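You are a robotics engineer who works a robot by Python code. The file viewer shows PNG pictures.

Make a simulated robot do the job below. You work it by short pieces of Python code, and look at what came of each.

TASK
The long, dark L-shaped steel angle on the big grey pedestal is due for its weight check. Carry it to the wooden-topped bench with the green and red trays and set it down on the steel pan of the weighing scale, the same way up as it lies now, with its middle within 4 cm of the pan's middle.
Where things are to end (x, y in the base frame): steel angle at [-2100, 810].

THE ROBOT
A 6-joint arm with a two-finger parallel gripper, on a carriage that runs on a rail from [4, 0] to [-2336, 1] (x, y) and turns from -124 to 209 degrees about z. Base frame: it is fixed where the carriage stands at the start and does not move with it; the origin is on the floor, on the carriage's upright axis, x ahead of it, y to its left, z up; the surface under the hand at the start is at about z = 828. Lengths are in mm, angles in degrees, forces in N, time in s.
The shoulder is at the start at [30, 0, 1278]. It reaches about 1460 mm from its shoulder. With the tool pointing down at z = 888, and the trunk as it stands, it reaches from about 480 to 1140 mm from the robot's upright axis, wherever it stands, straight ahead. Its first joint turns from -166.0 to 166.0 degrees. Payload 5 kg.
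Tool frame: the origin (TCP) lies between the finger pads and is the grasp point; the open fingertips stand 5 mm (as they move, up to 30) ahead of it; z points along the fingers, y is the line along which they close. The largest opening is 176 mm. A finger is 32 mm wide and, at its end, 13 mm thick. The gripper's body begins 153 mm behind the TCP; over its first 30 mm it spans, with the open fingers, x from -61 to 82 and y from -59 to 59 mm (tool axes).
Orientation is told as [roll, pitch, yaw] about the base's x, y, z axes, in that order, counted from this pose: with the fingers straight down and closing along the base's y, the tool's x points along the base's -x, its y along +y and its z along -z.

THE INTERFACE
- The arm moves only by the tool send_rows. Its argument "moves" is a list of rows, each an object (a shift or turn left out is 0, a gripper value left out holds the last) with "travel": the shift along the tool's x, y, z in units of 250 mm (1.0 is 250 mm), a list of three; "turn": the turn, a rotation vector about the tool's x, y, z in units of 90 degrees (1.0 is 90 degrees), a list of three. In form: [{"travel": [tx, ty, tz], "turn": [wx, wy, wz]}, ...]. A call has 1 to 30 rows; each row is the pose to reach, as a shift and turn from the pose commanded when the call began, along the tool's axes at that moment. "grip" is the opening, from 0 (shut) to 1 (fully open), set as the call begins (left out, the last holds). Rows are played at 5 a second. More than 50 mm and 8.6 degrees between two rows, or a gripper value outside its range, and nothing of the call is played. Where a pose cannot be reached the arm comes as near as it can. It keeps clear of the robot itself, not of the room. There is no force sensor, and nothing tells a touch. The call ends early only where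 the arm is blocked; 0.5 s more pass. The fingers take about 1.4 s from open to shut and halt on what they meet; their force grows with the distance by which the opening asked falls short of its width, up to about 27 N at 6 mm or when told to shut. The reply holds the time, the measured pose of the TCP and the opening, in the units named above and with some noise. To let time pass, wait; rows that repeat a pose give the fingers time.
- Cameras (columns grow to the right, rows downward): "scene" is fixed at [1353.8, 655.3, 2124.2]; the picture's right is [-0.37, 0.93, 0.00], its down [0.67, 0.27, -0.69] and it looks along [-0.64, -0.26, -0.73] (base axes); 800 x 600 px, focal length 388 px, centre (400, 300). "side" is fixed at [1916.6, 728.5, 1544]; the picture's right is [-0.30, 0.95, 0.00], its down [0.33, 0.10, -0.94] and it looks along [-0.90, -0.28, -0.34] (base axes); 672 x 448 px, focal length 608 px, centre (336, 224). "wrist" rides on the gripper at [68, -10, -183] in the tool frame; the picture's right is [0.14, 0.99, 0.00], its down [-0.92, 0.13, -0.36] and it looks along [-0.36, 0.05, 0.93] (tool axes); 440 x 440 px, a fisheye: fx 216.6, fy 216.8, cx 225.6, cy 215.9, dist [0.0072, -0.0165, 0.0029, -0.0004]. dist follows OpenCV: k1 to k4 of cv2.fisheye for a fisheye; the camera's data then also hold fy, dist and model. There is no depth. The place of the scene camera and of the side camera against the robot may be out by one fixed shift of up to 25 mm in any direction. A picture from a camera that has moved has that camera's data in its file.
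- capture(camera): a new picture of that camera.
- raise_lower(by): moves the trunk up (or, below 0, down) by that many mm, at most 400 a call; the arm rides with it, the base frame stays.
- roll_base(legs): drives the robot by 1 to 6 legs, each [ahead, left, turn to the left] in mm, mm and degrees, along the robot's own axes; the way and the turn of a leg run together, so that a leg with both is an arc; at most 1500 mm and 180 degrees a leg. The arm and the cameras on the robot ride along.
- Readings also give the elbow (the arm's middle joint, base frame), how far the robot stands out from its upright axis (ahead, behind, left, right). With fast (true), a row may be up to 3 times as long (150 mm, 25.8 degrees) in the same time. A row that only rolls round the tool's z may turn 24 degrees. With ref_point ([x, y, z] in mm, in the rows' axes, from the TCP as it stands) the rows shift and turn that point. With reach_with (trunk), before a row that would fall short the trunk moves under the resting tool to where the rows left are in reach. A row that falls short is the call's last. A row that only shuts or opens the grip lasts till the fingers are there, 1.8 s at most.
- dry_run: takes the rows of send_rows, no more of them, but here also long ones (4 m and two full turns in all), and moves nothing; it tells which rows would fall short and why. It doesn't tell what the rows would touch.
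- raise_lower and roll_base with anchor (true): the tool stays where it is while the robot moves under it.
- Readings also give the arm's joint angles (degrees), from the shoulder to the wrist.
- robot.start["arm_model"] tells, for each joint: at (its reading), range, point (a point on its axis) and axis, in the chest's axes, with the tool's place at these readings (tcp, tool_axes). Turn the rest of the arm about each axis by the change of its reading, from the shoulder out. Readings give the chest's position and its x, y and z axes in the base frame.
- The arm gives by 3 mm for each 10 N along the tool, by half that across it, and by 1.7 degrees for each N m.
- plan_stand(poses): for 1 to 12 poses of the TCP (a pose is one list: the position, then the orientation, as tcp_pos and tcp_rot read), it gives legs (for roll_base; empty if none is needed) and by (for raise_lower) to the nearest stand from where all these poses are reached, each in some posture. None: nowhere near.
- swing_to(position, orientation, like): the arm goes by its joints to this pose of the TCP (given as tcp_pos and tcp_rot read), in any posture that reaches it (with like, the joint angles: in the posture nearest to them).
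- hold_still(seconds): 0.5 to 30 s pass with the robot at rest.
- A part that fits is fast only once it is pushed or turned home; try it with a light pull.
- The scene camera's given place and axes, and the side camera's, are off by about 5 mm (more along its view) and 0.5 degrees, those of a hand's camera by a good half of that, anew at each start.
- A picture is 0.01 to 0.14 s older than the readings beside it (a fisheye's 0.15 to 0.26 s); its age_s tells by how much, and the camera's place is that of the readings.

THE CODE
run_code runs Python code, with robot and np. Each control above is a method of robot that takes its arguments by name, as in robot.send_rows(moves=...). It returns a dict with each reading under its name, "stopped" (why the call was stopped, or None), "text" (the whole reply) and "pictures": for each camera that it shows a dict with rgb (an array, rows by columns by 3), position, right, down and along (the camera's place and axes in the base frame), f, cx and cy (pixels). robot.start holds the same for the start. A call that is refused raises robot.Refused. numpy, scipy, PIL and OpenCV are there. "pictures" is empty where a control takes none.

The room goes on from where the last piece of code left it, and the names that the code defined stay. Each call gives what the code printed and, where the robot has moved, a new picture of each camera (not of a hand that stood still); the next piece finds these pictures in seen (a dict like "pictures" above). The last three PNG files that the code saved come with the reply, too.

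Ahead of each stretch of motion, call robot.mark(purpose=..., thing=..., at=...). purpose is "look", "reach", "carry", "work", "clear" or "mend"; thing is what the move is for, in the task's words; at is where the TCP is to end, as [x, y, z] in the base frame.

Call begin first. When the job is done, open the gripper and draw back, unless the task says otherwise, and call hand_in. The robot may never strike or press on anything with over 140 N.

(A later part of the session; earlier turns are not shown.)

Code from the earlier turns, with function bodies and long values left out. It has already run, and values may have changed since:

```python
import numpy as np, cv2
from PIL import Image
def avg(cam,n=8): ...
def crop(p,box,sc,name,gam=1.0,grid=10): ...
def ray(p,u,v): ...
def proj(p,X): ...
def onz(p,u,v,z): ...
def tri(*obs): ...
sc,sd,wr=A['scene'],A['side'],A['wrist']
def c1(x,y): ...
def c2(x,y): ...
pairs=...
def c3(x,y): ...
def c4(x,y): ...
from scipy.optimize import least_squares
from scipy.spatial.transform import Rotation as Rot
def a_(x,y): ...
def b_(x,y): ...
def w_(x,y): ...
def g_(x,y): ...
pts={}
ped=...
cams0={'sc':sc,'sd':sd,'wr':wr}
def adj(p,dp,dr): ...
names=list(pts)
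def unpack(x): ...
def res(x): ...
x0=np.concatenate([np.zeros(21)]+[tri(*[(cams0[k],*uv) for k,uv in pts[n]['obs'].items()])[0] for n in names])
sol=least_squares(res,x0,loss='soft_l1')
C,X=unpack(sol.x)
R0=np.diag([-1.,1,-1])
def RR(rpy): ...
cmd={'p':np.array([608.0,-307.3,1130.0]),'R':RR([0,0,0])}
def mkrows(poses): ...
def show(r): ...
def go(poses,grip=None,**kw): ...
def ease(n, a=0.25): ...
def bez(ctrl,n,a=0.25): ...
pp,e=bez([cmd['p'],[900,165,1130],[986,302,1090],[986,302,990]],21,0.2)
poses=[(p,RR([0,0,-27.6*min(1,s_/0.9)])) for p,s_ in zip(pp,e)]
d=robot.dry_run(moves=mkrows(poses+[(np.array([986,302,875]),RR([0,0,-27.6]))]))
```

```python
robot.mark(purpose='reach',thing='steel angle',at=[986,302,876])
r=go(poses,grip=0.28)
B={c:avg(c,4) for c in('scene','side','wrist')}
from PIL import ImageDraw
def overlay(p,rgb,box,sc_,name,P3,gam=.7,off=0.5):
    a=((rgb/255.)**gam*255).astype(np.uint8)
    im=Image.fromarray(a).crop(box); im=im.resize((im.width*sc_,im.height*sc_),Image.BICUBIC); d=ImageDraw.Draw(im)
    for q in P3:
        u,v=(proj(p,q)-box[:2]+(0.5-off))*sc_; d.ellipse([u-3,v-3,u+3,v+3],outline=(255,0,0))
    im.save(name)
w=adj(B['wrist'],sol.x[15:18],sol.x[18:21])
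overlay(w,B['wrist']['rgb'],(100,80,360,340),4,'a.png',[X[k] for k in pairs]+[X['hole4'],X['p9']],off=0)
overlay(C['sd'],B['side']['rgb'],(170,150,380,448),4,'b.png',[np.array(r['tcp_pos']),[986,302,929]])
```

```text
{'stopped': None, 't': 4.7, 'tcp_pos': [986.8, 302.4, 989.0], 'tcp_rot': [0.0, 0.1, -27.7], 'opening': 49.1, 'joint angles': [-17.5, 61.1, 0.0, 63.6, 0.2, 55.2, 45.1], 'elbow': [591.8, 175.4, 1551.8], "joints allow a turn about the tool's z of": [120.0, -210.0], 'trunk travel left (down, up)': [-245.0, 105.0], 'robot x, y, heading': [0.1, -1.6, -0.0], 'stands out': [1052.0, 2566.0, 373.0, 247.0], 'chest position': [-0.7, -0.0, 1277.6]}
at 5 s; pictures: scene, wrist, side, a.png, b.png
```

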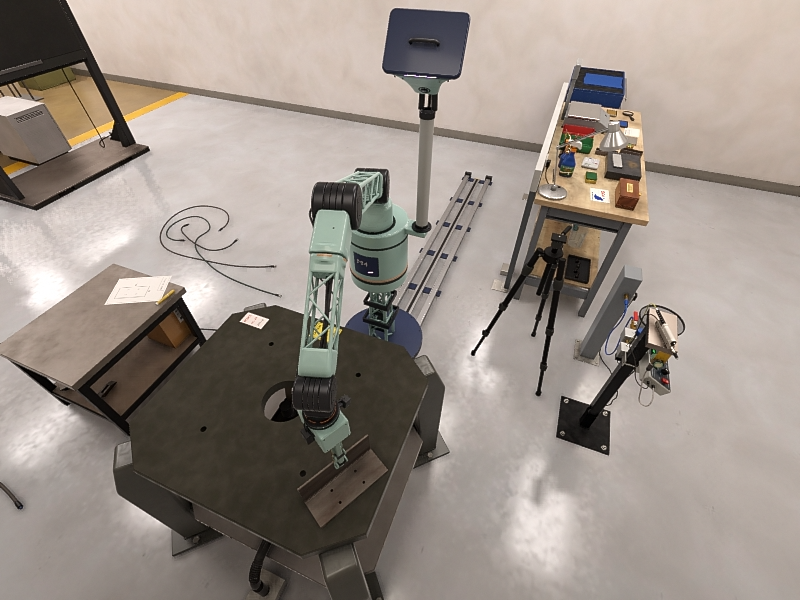

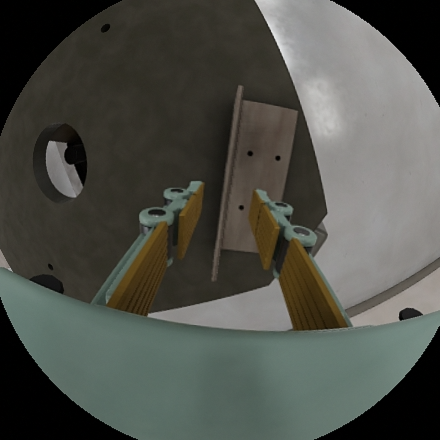

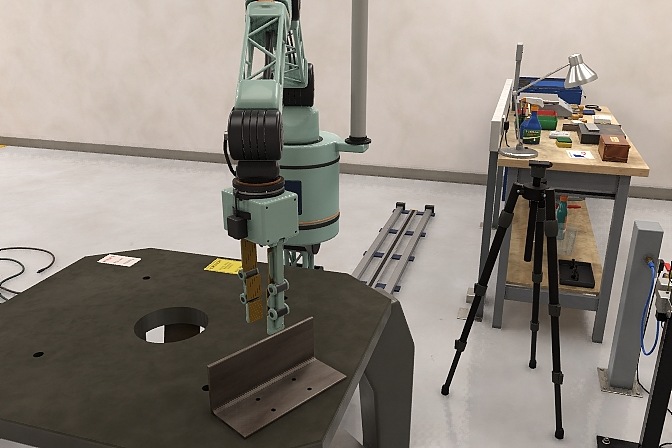

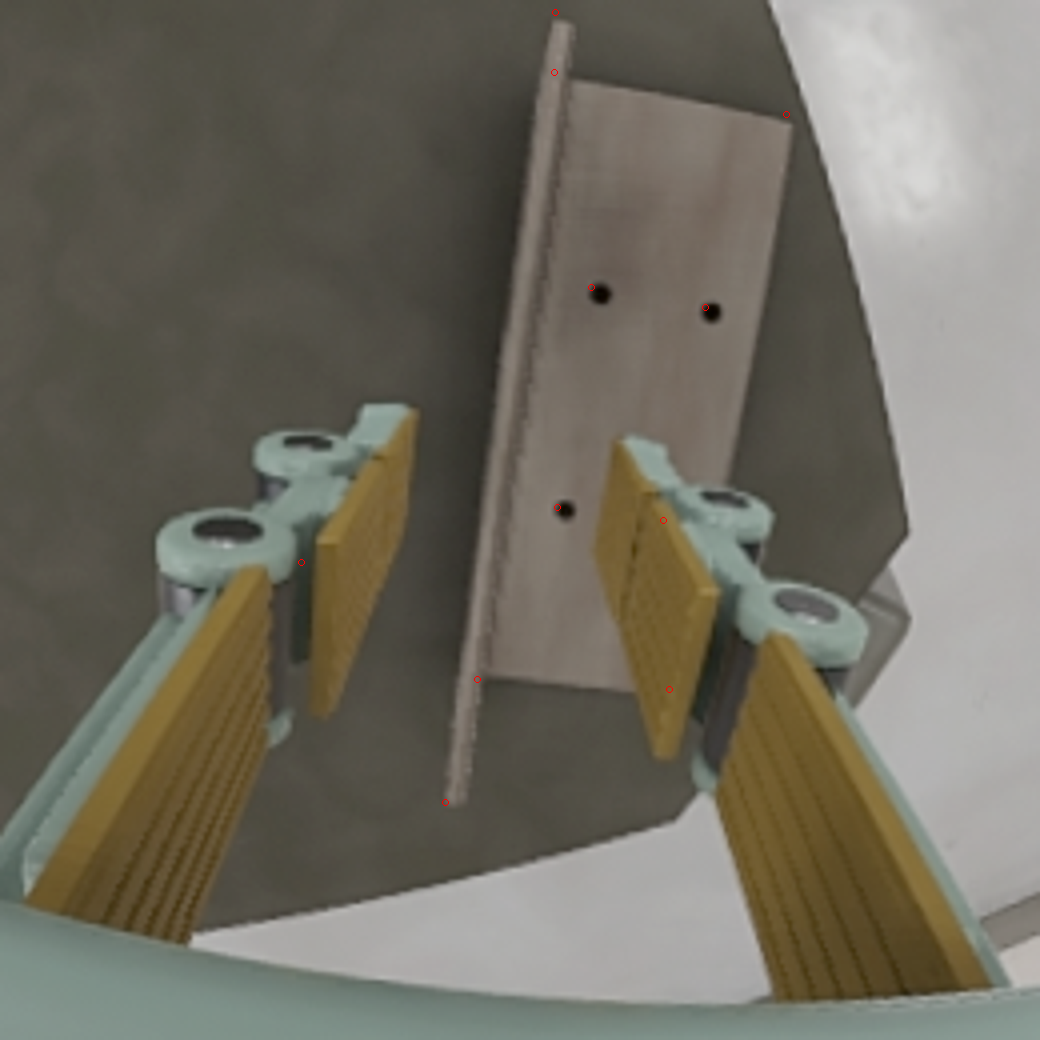

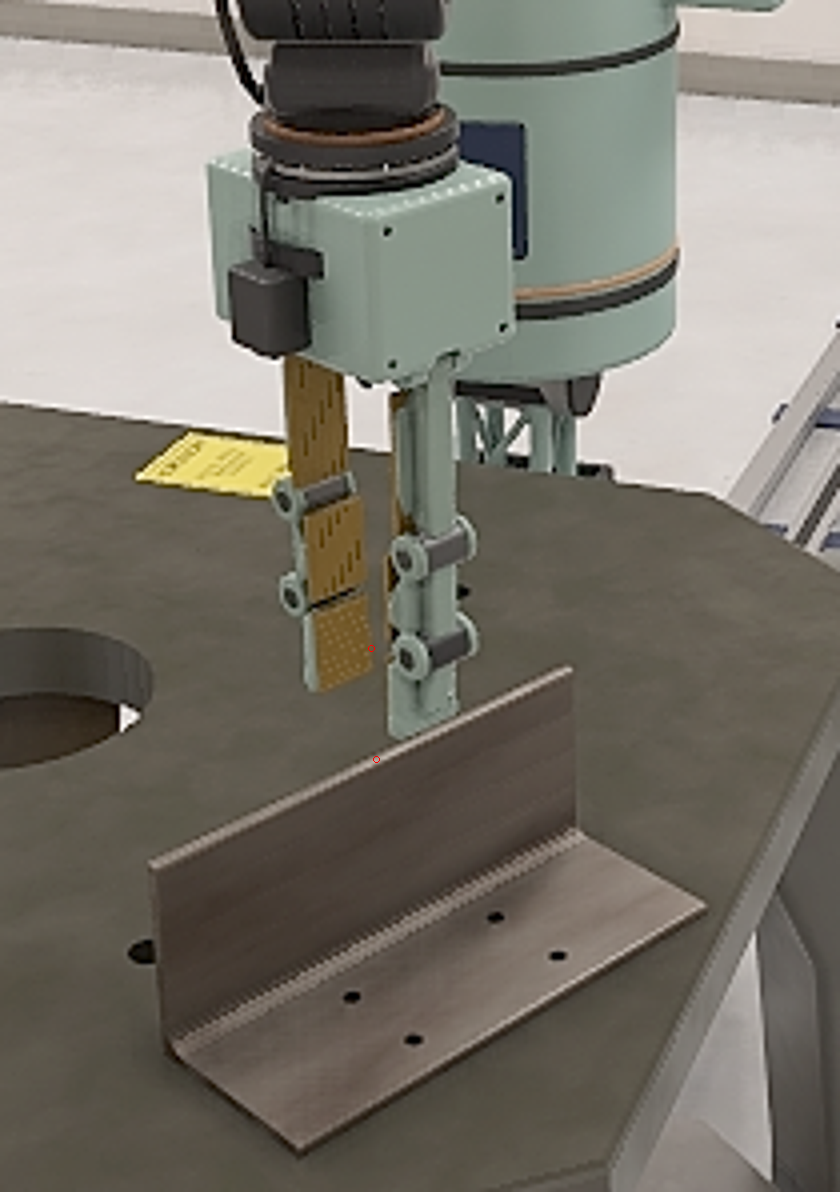

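```python
def q_(x,y): return (100+x/4-.5,80+y/4-.5)
T=np.array(r['tcp_pos']);Rt=RR(r['tcp_rot'])
for nm,cam in(('raw',B['wrist']),('adj',w)):
    print(nm)
    for k,uv,z in[('top far',(565,22),929.3),('top near',(455,806),929.3),('tf L',(554,21),929.3),('tf R',(576,26),929.3),('flat far',(793,126),834),('h2',(600,293),834),('h1',(565,509),834),('h4',(711,312),834),('tipL a',(417,411),960),('tipL b',(404,536),960),('tipR a',(616,441),960),('tipR b',(594,549),960)]:
        p=onz(cam,*q_(*uv),z); print(k,p,Rt.T@(p-T))
```

```text
raw
top far [874.5 361.1 929.3] [126.6  -0.3  59.9]
top near [1098.   244.6  929.3] [-125.5    0.5   59.5]
tf L [873.3 358.3 929.3] [126.4  -3.3  59.9]
tf R [876.5 363.5 929.3] [126.    2.8  59.9]
flat far [919.7 447.3 834. ] [126.4  97.1 155.2]
h2 [960.7 352.1 834. ] [ 45.9  31.8 155.1]
h1 [1039.9  310.8  834. ] [-43.4  32.1 154.9]
h4 [981.5 391.7 834. ] [ 45.9  76.6 155.1]
tipL a [959.  289.9 960. ] [ 18.8 -24.   29. ]
tipL b [988.8 274.4 960. ] [-14.8 -23.8  29. ]
tipR a [983.2 334.3 960. ] [18.  26.6 29. ]
tipR b [1009.2  320.1  960. ] [-11.7  26.   29. ]
adj
top far [877.7 361.9 929.3] [124.2   2.   59.9]
top near [1101.   245.7  929.3] [-127.5    2.9   59.5]
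tf L [876.5 359.2 929.3] [124.   -1.   59.9]
tf R [879.7 364.4 929.3] [123.5   5.1  59.9]
flat far [923.1 447.7 834. ] [123.6  99.  155.2]
h2 [964.  352.9 834. ] [ 43.4  34.1 155.1]
h1 [1043.2  311.7  834. ] [-45.8  34.5 154.9]
h4 [984.8 392.5 834. ] [ 43.4  78.8 155.1]
tipL a [961.7 291.2 960. ] [ 17.  -21.6  29. ]
tipL b [991.4 275.8 960. ] [-16.5 -21.4  29. ]
tipR a [985.8 335.4 960. ] [16.2 28.8 29. ]
tipR b [1011.7  321.2  960. ] [-13.4  28.3  29. ]
at 5 s; pictures: none, as the robot has not moved
```

```python
Rg=RR([0,0,-27.6]); G=np.array([986.8,301.2,876.0])
pp,e=bez([cmd['p'],G],6,0.35)
r=go([(p,Rg) for p in pp])
if r['stopped'] is None:
    r=go([(G,Rg)],grip=0.0)
B2={c:avg(c,4) for c in('side','wrist')}
overlay(C['sd'],B2['side']['rgb'],(190,230,360,448),5,'a.png',[np.array(r['tcp_pos'])])
crop(B2['wrist'],(100,20,380,340),3,'b.png',0.7,20)
```

```text
{'stopped': None, 't': 6.3, 'tcp_pos': [987.9, 302.5, 875.9], 'tcp_rot': [0.1, 0.1, -27.7], 'opening': 49.1, 'joint angles': [-17.4, 67.8, 0.0, 63.2, 0.3, 49.0, 44.9], 'elbow': [619.8, 182.7, 1481.3], "joints allow a turn about the tool's z of": [120.0, -210.0], 'trunk travel left (down, up)': [-245.0, 105.0], 'robot x, y, heading': [0.1, -1.6, -0.0], 'stands out': [1054.0, 2566.0, 372.0, 247.0], 'chest position': [-1.0, -0.1, 1277.6]}
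{'stopped': None, 't': 7.1, 'tcp_pos': [986.2, 300.7, 875.2], 'tcp_rot': [0.0, 0.1, -27.5], 'opening': 6.5, 'joint angles': [-17.4, 67.8, 0.0, 63.1, 0.1, 49.1, 44.9], 'elbow': [621.9, 185.0, 1479.6], "joints allow a turn about the tool's z of": [120.0, -210.0], 'trunk travel left (down, up)': [-245.0, 105.0], 'robot x, y, heading': [-0.0, -1.6, -0.0], 'stands out': [1054.0, 2566.0, 372.0, 247.0], 'chest position': [-0.9, -0.1, 1277.6]}
at 7 s; pictures: scene, wrist, side, a.png, b.png
```

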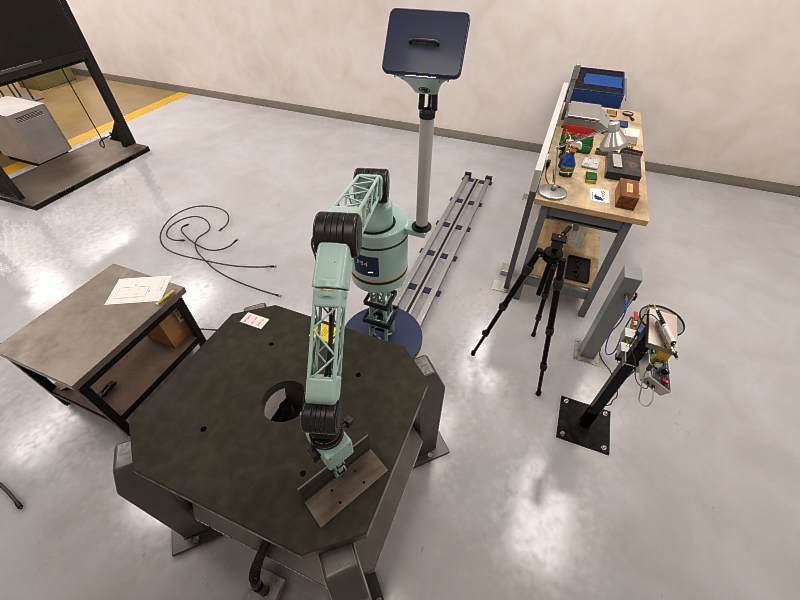

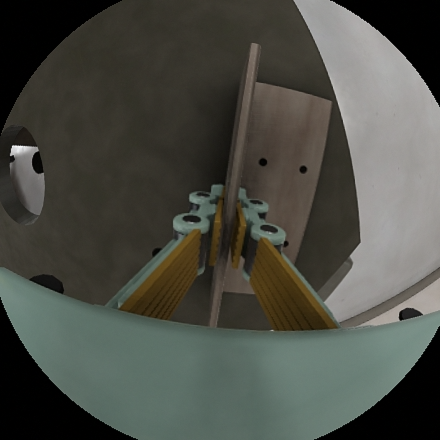

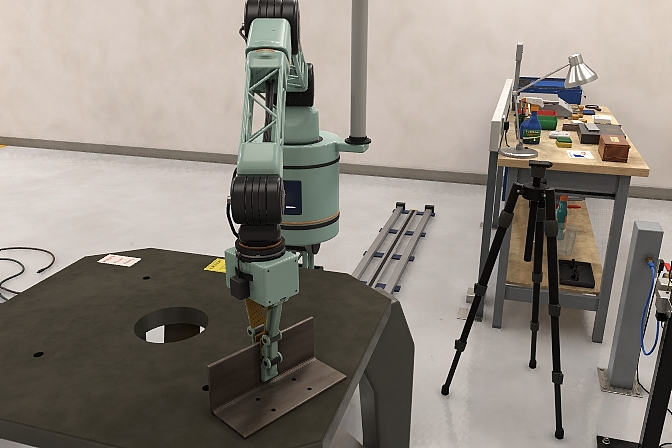

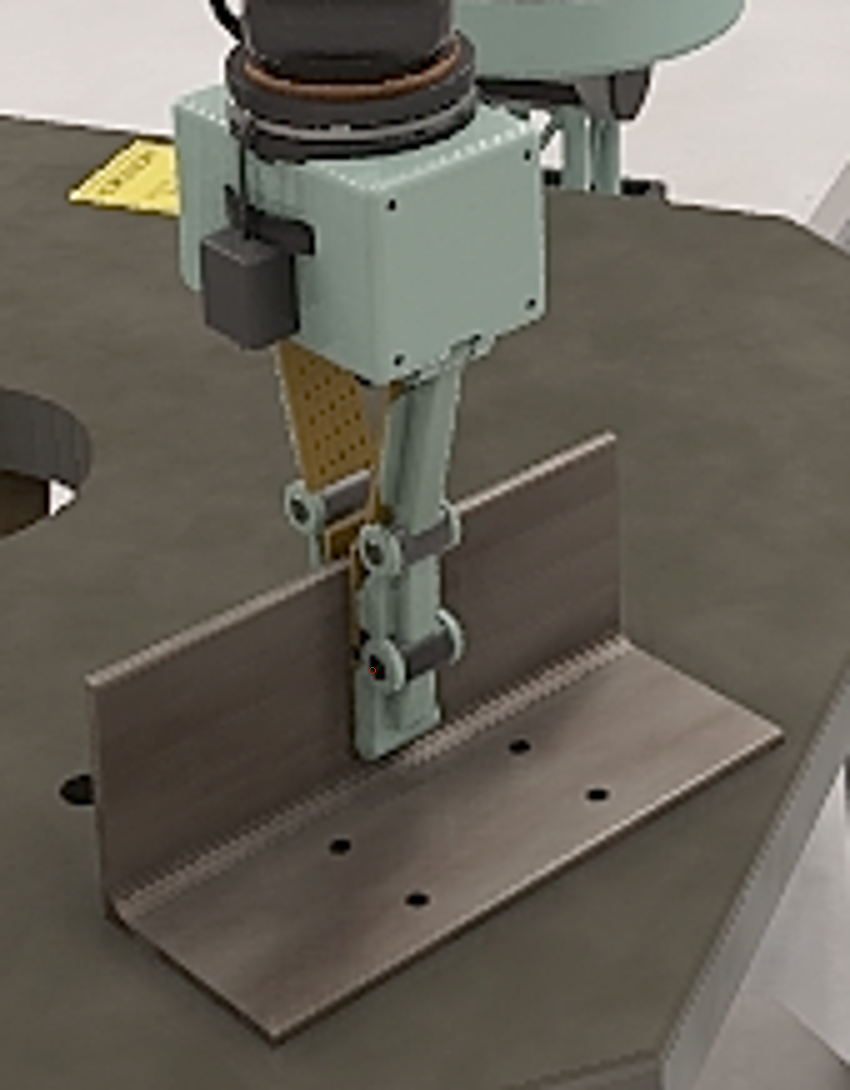

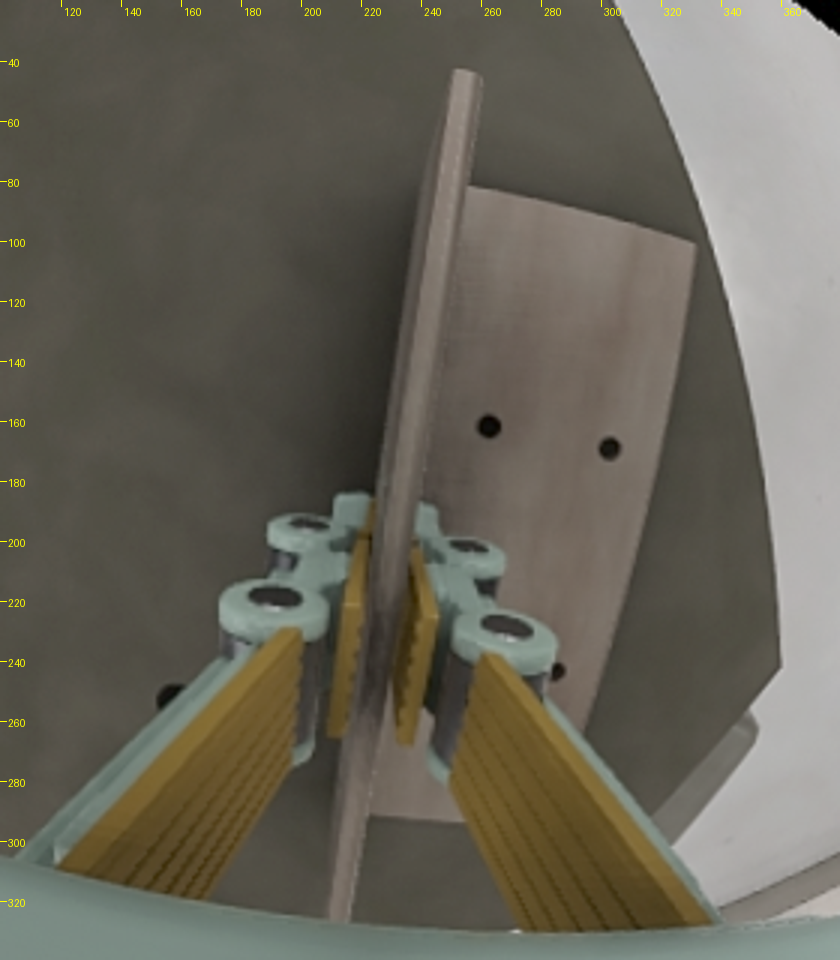

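```python
robot.mark(purpose='carry',thing='steel angle',at=[-2100,855,1027])
pp,e=bez([G,G+[0,0,50]],6,0.45)
r=go([(p,Rg) for p in pp])
B3={c:avg(c,4) for c in('side','wrist')}
overlay(C['sd'],B3['side']['rgb'],(190,210,360,448),5,'a.png',[np.array(r['tcp_pos'])])
crop(B3['wrist'],(100,20,380,340),3,'b.png',0.7,20)
```

```text
{'stopped': None, 't': 8.8, 'tcp_pos': [987.1, 302.3, 925.6], 'tcp_rot': [0.1, 0.1, -27.7], 'opening': 11.9, 'joint angles': [-17.4, 64.8, 0.0, 63.5, 0.2, 51.8, 44.9], 'elbow': [608.8, 181.6, 1514.7], "joints allow a turn about the tool's z of": [120.0, -210.0], 'trunk travel left (down, up)': [-245.0, 105.0], 'robot x, y, heading': [0.1, -1.6, -0.0], 'stands out': [1054.0, 2566.0, 372.0, 247.0], 'chest position': [-0.8, -0.1, 1277.5]}
at 9 s; pictures: scene, wrist, side, a.png, b.png
```

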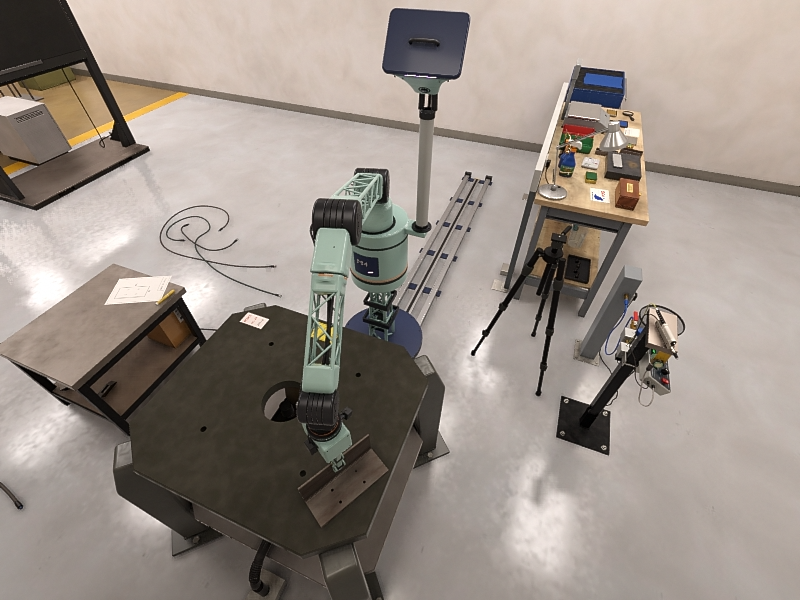

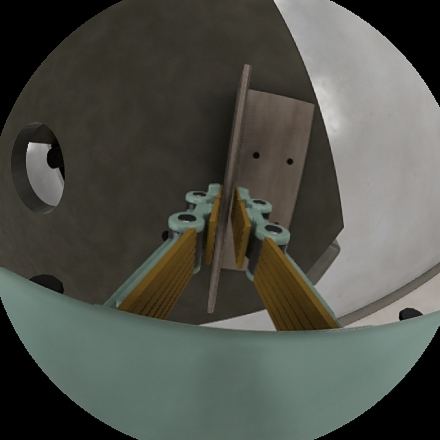

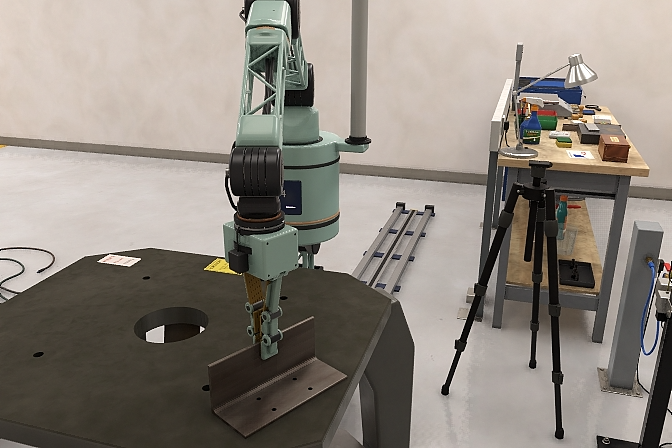

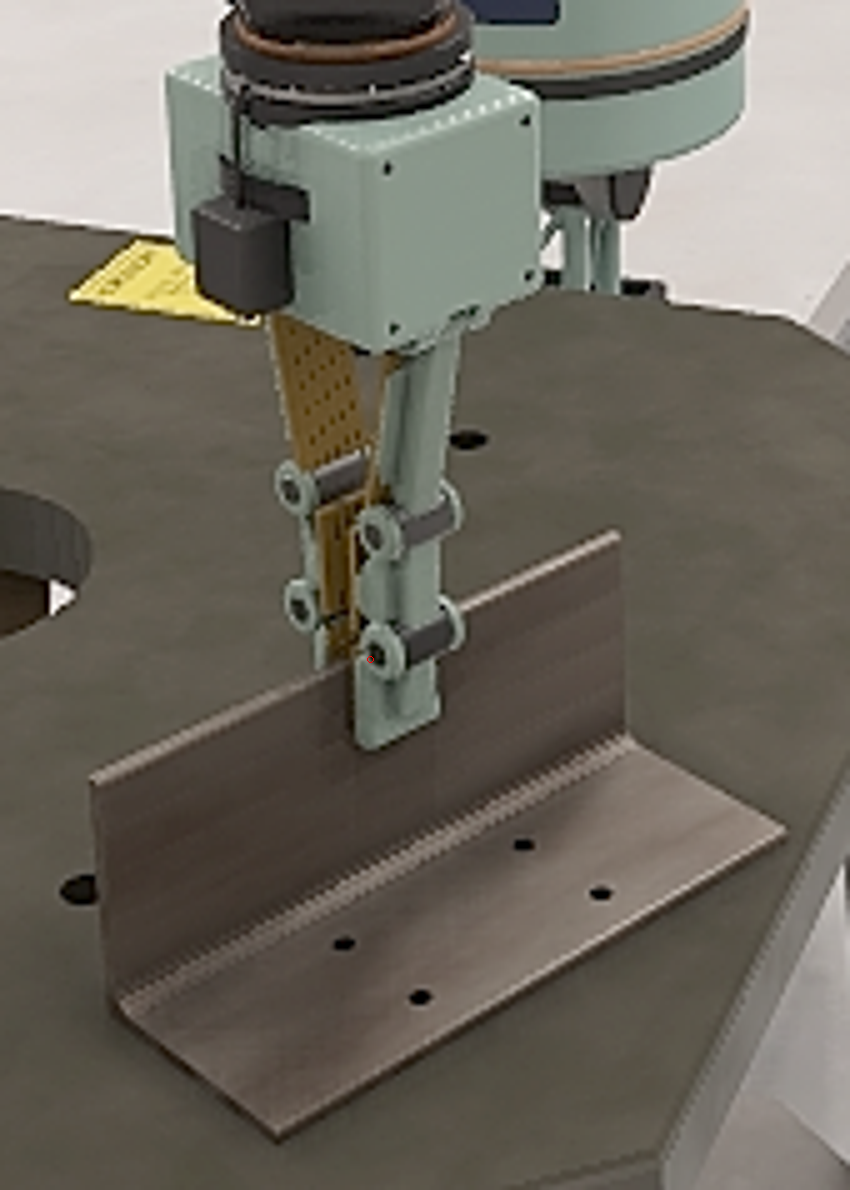

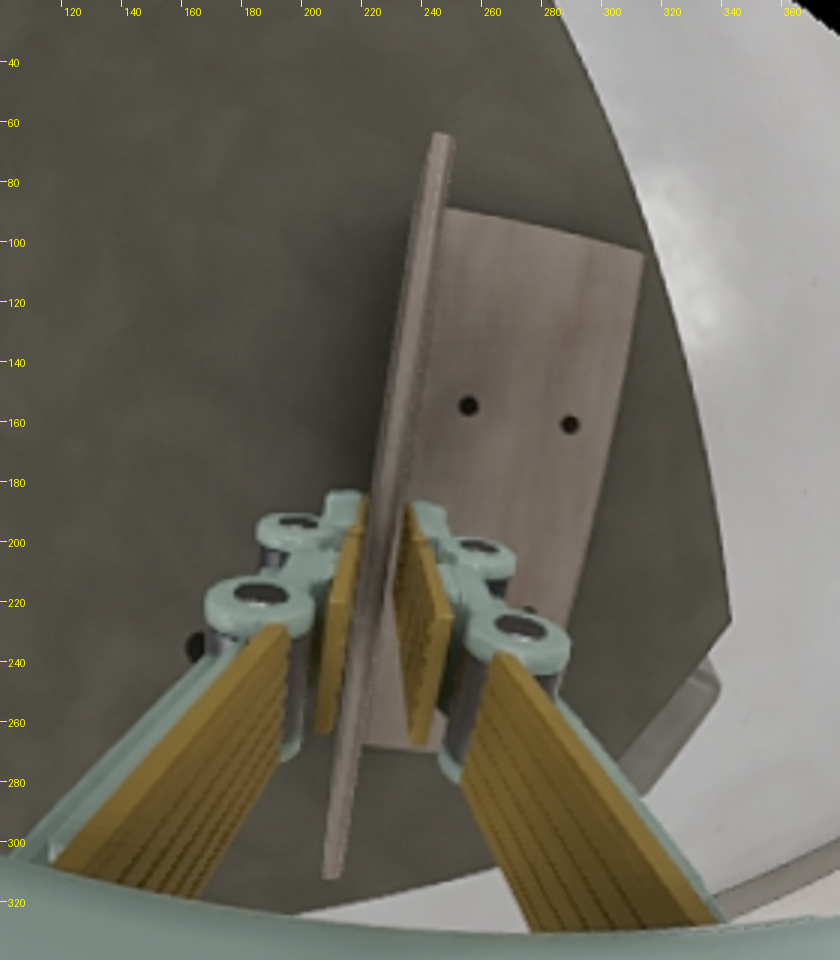

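```python
print(r['text'])
for i in range(3):
    c=robot.capture(camera='wrist'); print(c['text'])
crop(B2['wrist'],(180,170,280,280),9,'a.png',0.7,10)
crop(c['pictures']['wrist'],(180,170,280,280),9,'b.png',0.7,10)
```

```text
t: 8.8
tcp_pos: [987.1, 302.3, 925.6]
tcp_rot: [0.1, 0.1, -27.7]
opening: 11.9
joint angles: [-17.4, 64.8, 0.0, 63.5, 0.2, 51.8, 44.9]
elbow: [608.8, 181.6, 1514.7]
joints allow a turn about the tool's z of: [120.0, -210.0]
trunk travel left (down, up): [-245.0, 105.0]
robot x, y, heading: [0.1, -1.6, -0.0]
stands out: [1054.0, 2566.0, 372.0, 247.0]
chest position: [-0.8, -0.1, 1277.5]
chest axes: [[1.0, 0.0, 0.0], [0.0, 1.0, 0.0], [0.0, 0.0, 1.0]]
taken
taken
taken
at 9 s; pictures: a.png, b.png
```

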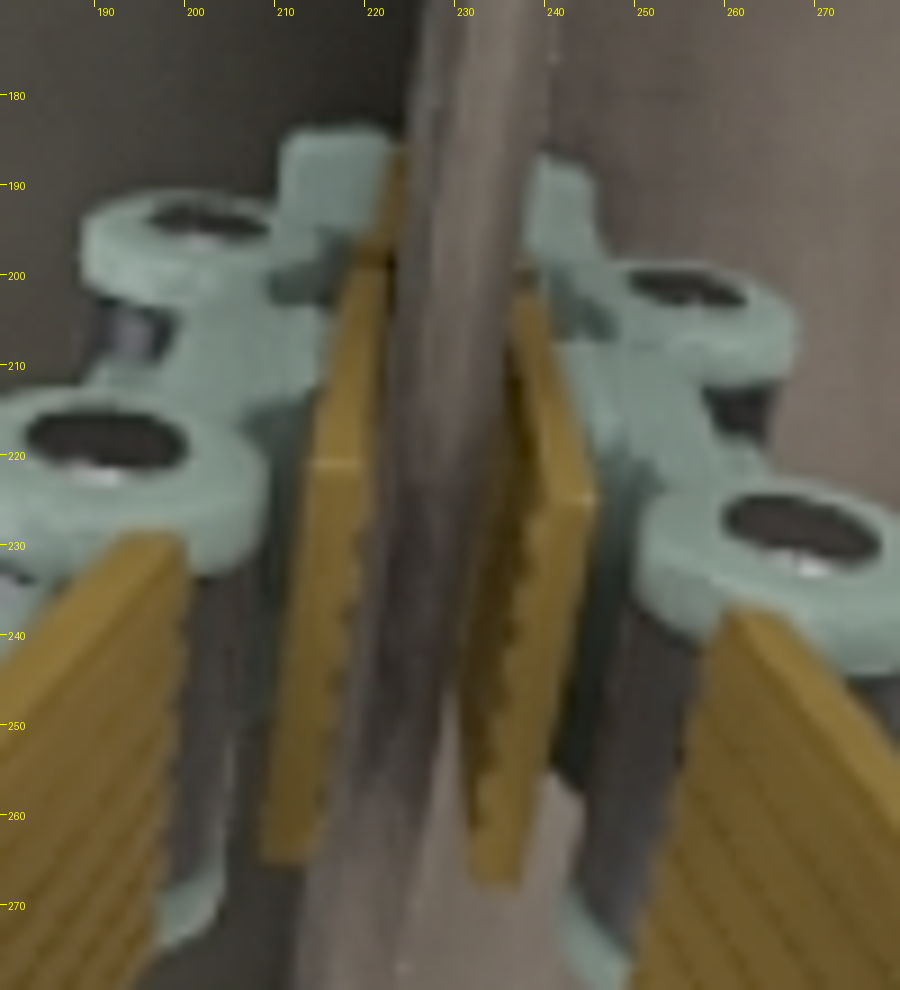

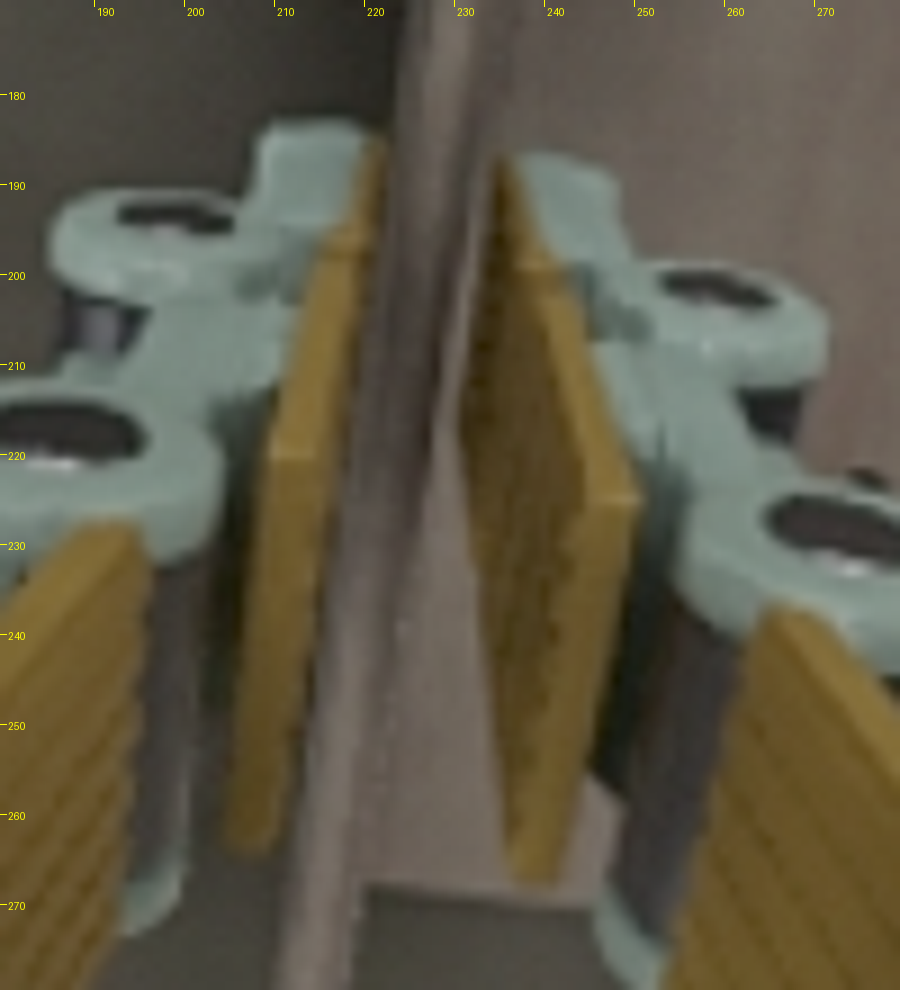

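```python
robot.mark(purpose='mend',thing='steel angle',at=[986,299,875])
G=np.array([985.9,299.4,875.0])
pp,e=bez([cmd['p'],G],5,0.45)
r=go([(p,Rg) for p in pp],grip=0.17)
if r['stopped'] is None:
    r=go([(G,Rg)]*5,grip=0.0)
B2={c:avg(c,4) for c in('side','wrist')}
overlay(C['sd'],B2['side']['rgb'],(190,230,360,448),5,'a.png',[np.array(r['tcp_pos'])])
crop(B2['wrist'],(180,170,280,280),9,'b.png',0.7,10)
```

```text
{'stopped': None, 't': 10.4, 'tcp_pos': [985.8, 299.4, 875.9], 'tcp_rot': [0.0, 0.1, -27.7], 'opening': 29.9, 'joint angles': [-17.3, 67.7, 0.0, 63.4, 0.2, 49.0, 44.9], 'elbow': [618.2, 185.1, 1482.4], "joints allow a turn about the tool's z of": [120.0, -210.0], 'trunk travel left (down, up)': [-245.0, 105.0], 'robot x, y, heading': [0.1, -1.6, -0.0], 'stands out': [1053.0, 2566.0, 370.0, 247.0], 'chest position': [-1.0, -0.1, 1277.6]}
{'stopped': None, 't': 11.9, 'tcp_pos': [986.6, 300.6, 875.4], 'tcp_rot': [0.2, 0.1, -27.7], 'opening': 6.5, 'joint angles': [-17.4, 67.7, 0.0, 63.4, 0.3, 48.8, 44.8], 'elbow': [618.2, 185.1, 1482.4], "joints allow a turn about the tool's z of": [120.0, -210.0], 'trunk travel left (down, up)': [-245.0, 105.0], 'robot x, y, heading': [0.1, -1.6, -0.0], 'stands out': [1053.0, 2566.0, 371.0, 247.0], 'chest position': [-0.9, -0.0, 1277.6]}
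at 12 s; pictures: scene, wrist, side, a.png, b.png
```

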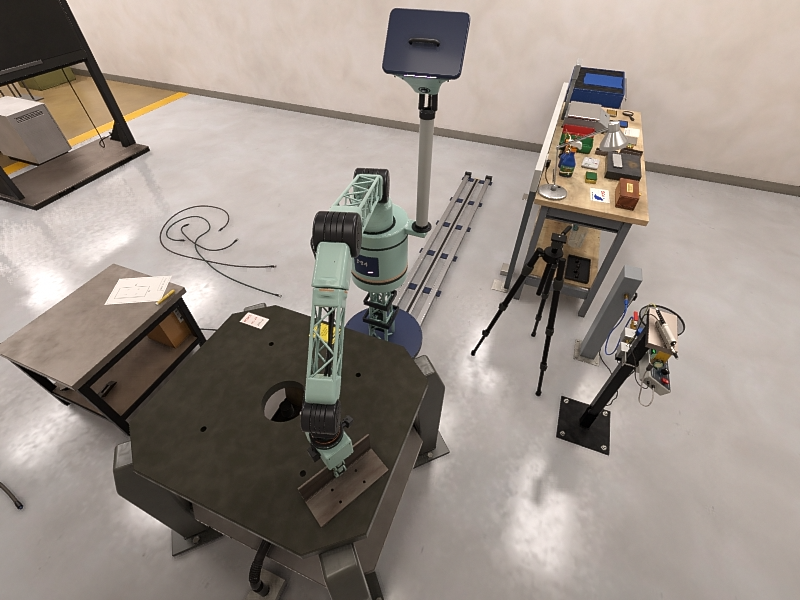

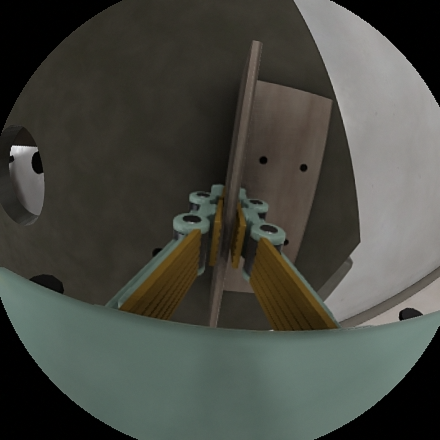

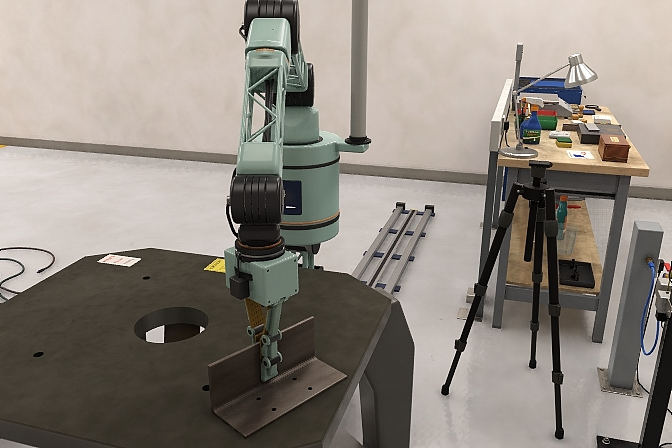

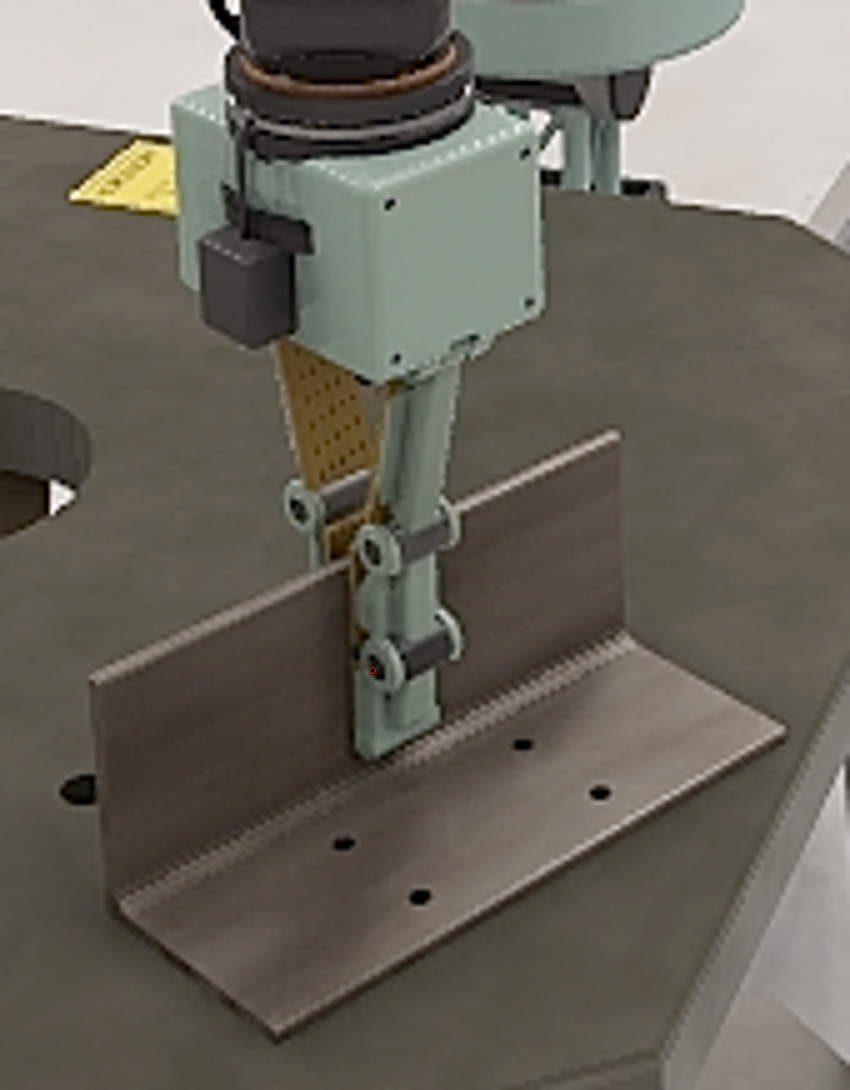

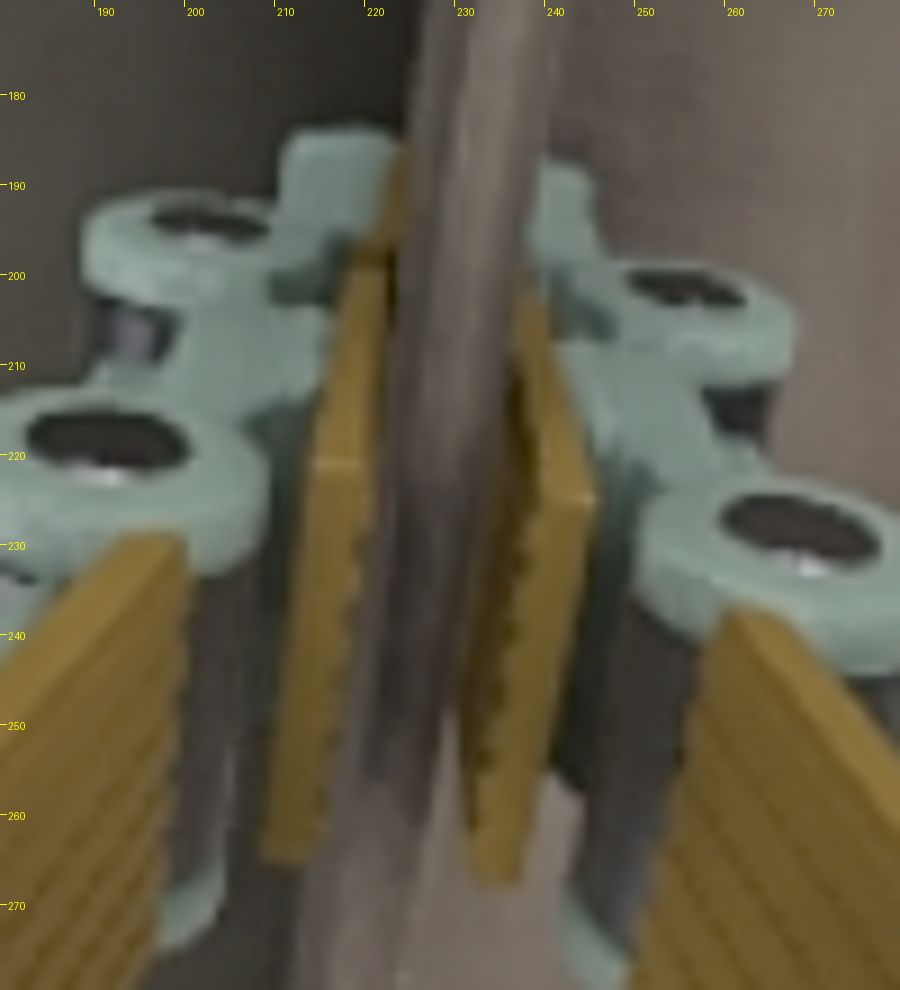

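```python
robot.mark(purpose='carry',thing='steel angle',at=[-2100,855,1027])
pp,e=bez([G,G+[0,0,30]],7,0.45)
r=go([(p,Rg) for p in pp],grip=0.0)
B3={c:avg(c,4) for c in('side','wrist')}
overlay(C['sd'],B3['side']['rgb'],(190,210,360,448),5,'a.png',[np.array(r['tcp_pos'])])
crop(B3['wrist'],(100,20,380,340),3,'b.png',0.7,20)
```

```text
{'stopped': None, 't': 13.8, 'tcp_pos': [984.5, 298.3, 896.7], 'tcp_rot': [-1.2, 0.4, -27.7], 'opening': 6.5, 'joint angles': [-17.6, 66.6, 0.0, 63.0, -0.7, 51.3, 45.7], 'elbow': [613.0, 183.8, 1493.9], "joints allow a turn about the tool's z of": [120.0, -210.0], 'trunk travel left (down, up)': [-245.0, 105.0], 'robot x, y, heading': [-0.0, -1.6, -0.0], 'stands out': [1056.0, 2566.0, 373.0, 247.0], 'chest position': [1.1, -0.0, 1278.8]}
at 14 s; pictures: scene, wrist, side, a.png, b.png
```

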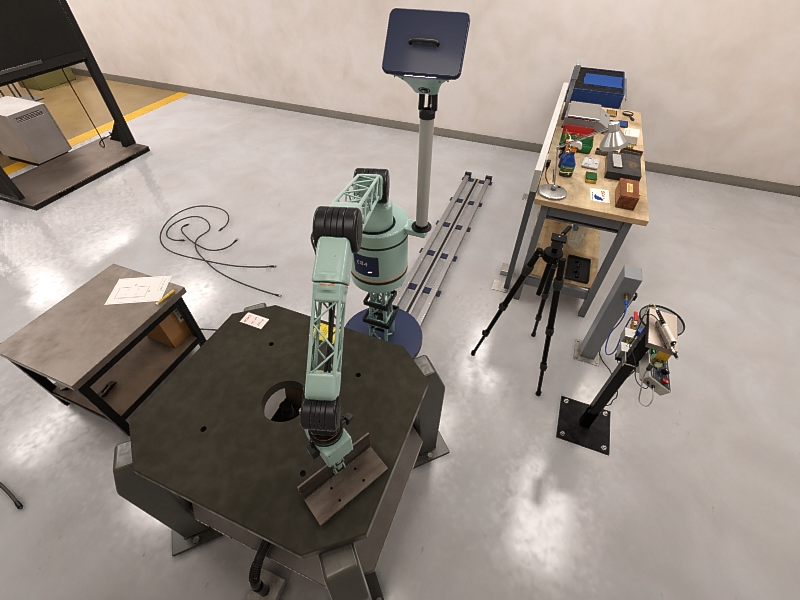

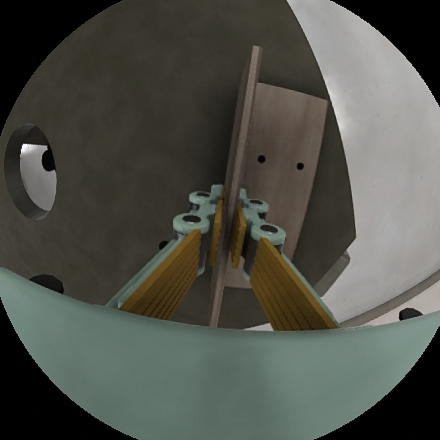

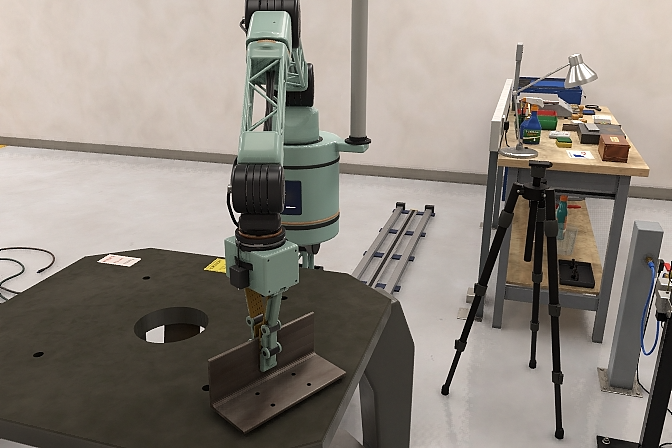

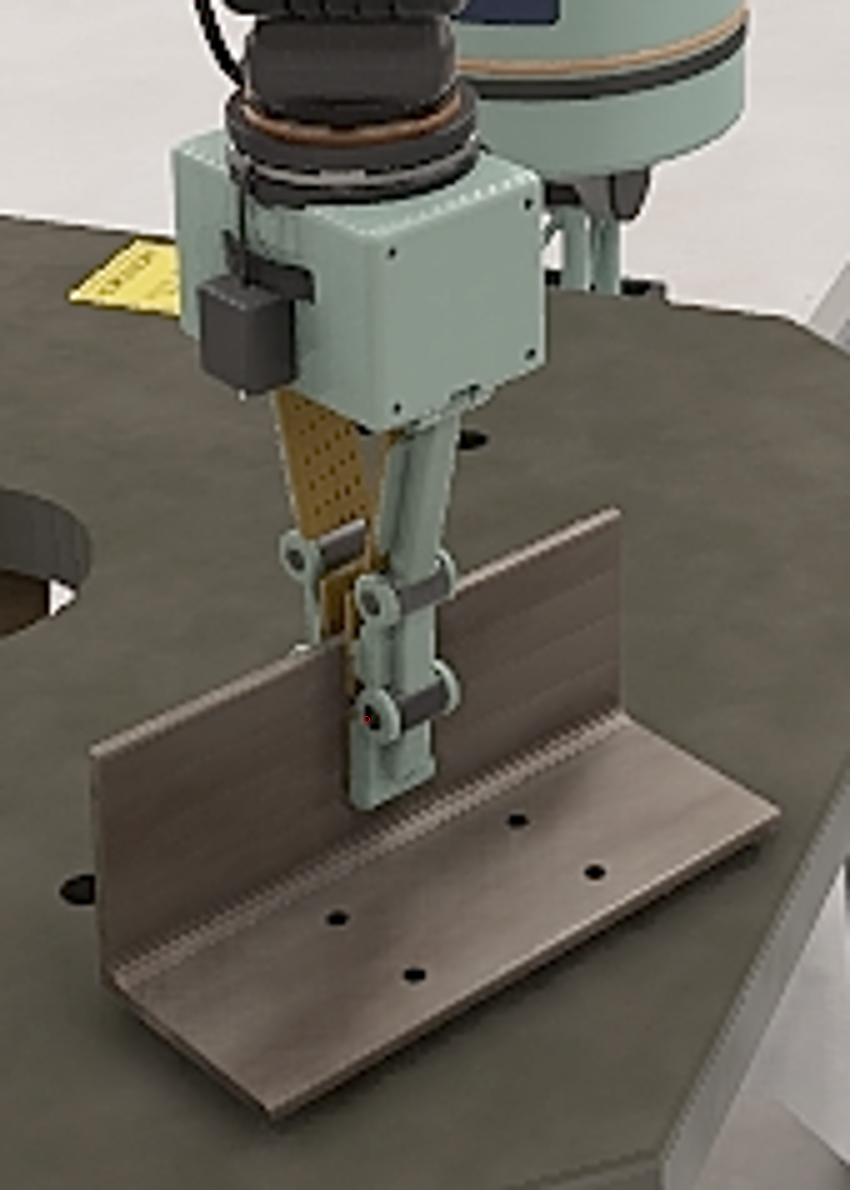

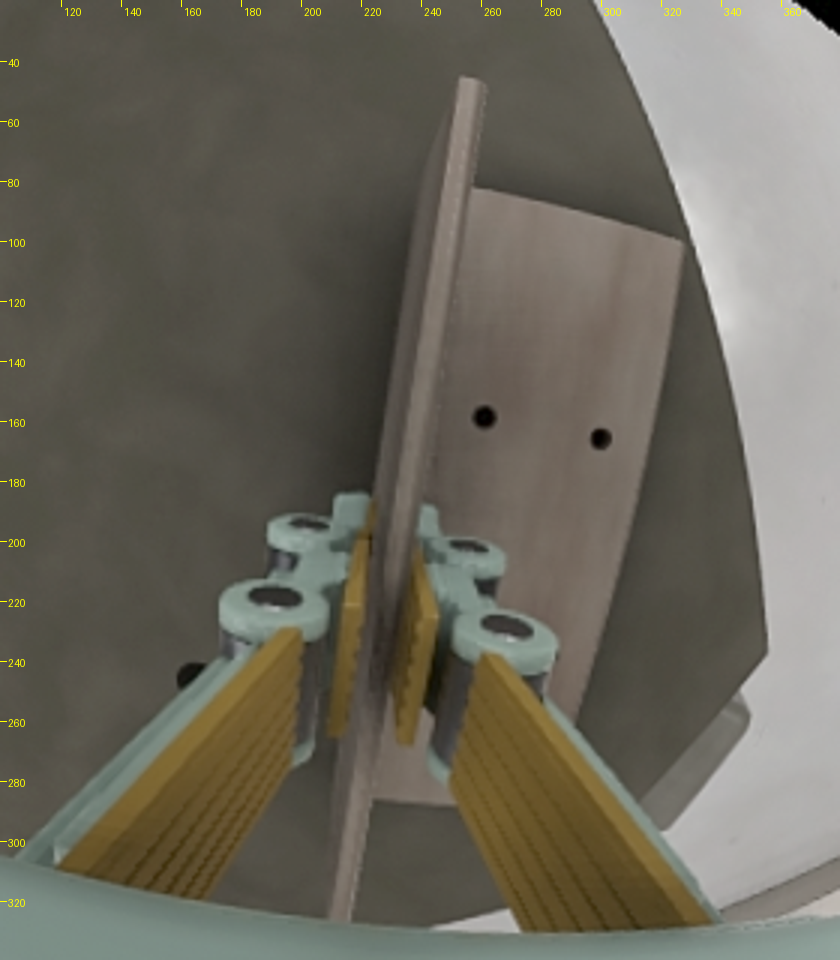

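```python
def blob(p,uv,rad=6):
    g=p['rgb'].astype(float).mean(2); u,v=int(round(uv[0])),int(round(uv[1]))
    for it in range(2):
        s_=g[v-rad:v+rad+1,u-rad:u+rad+1]; bg=np.percentile(s_,75); wgt=np.clip(bg*0.8-s_,0,None)
        yy,xx=np.mgrid[v-rad:v+rad+1,u-rad:u+rad+1]; cu,cv=(wgt*xx).sum()/wgt.sum(),(wgt*yy).sum()/wgt.sum(); u,v=int(round(cu)),int(round(cv))
    return np.array([cu,cv])
def topend(p):
    g=p['rgb'].astype(float)[:,:,0]
    return g[36:66,252:260].mean(1).round(0)
np.set_printoptions(precision=2,linewidth=200)
for nm,b in(('grasp',B2),('lift',B3)):
    print(nm,blob(b['wrist'],(262,160)),blob(b['wrist'],(301,167)),topend(b['wrist']))
r=robot.hold_still(seconds=2); show(r)
B4={c:avg(c,4) for c in('side','wrist')}
print(blob(B4['wrist'],(262,160)),blob(B4['wrist'],(301,167)),topend(B4['wrist']))
for b in(B3,B4): print([blob(b['side'],(190+x/5,210+y/5),4) for x,y in((337,918),(517,820),(414,975),(595,872))])
```

```text
grasp [262.86 159.74] [303.14 167.31] [ 57.  56.  57.  57.  69. 107. 112. 111. 112. 113. 113. 113. 112. 112. 112. 110. 108. 107. 106. 105. 103. 102. 102. 101. 100.  98.  99.  98.  97.  94.]
lift [261.03 158.63] [299.72 165.8 ] [ 57.  56.  57.  57.  57.  57.  57.  58.  56.  65. 102. 110. 109. 110. 110. 110. 110. 110. 111. 111. 109. 108. 106. 105. 104. 104. 102. 101. 100.  99.]
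{'stopped': None, 't': 15.8, 'tcp_pos': [984.7, 299.5, 898.1], 'tcp_rot': [-0.6, 0.1, -27.5], 'opening': 6.5, 'joint angles': [-17.5, 66.4, 0.0, 63.3, -0.5, 50.8, 45.4], 'elbow': [613.6, 183.5, 1497.9], 'trunk travel left (down, up)': [-245.0, 105.0], 'robot x, y, heading': [0.1, -1.6, -0.0], 'stands out': [1055.0, 2566.0, 373.0, 247.0], 'chest position': [1.2, 0.2, 1278.8]}
[259.37 157.44] [296.69 164.37] [ 57.  57.  57.  58.  57.  57.  57.  58.  58.  58.  58.  59.  59.  59.  60.  86. 103. 103. 104. 102. 101.  99.  99.  98.  96.  94.  92.  92.  90.  86.]
[array([256.99, 393.24]), array([292.91, 373.7 ]), array([272.36, 404.56]), array([308.49, 384.01])]
[array([257.5, 396.5]), array([293.35, 376.72]), array([272.47, 407.56]), array([308.85, 387.  ])]
at 16 s; pictures: scene, wrist, side
```

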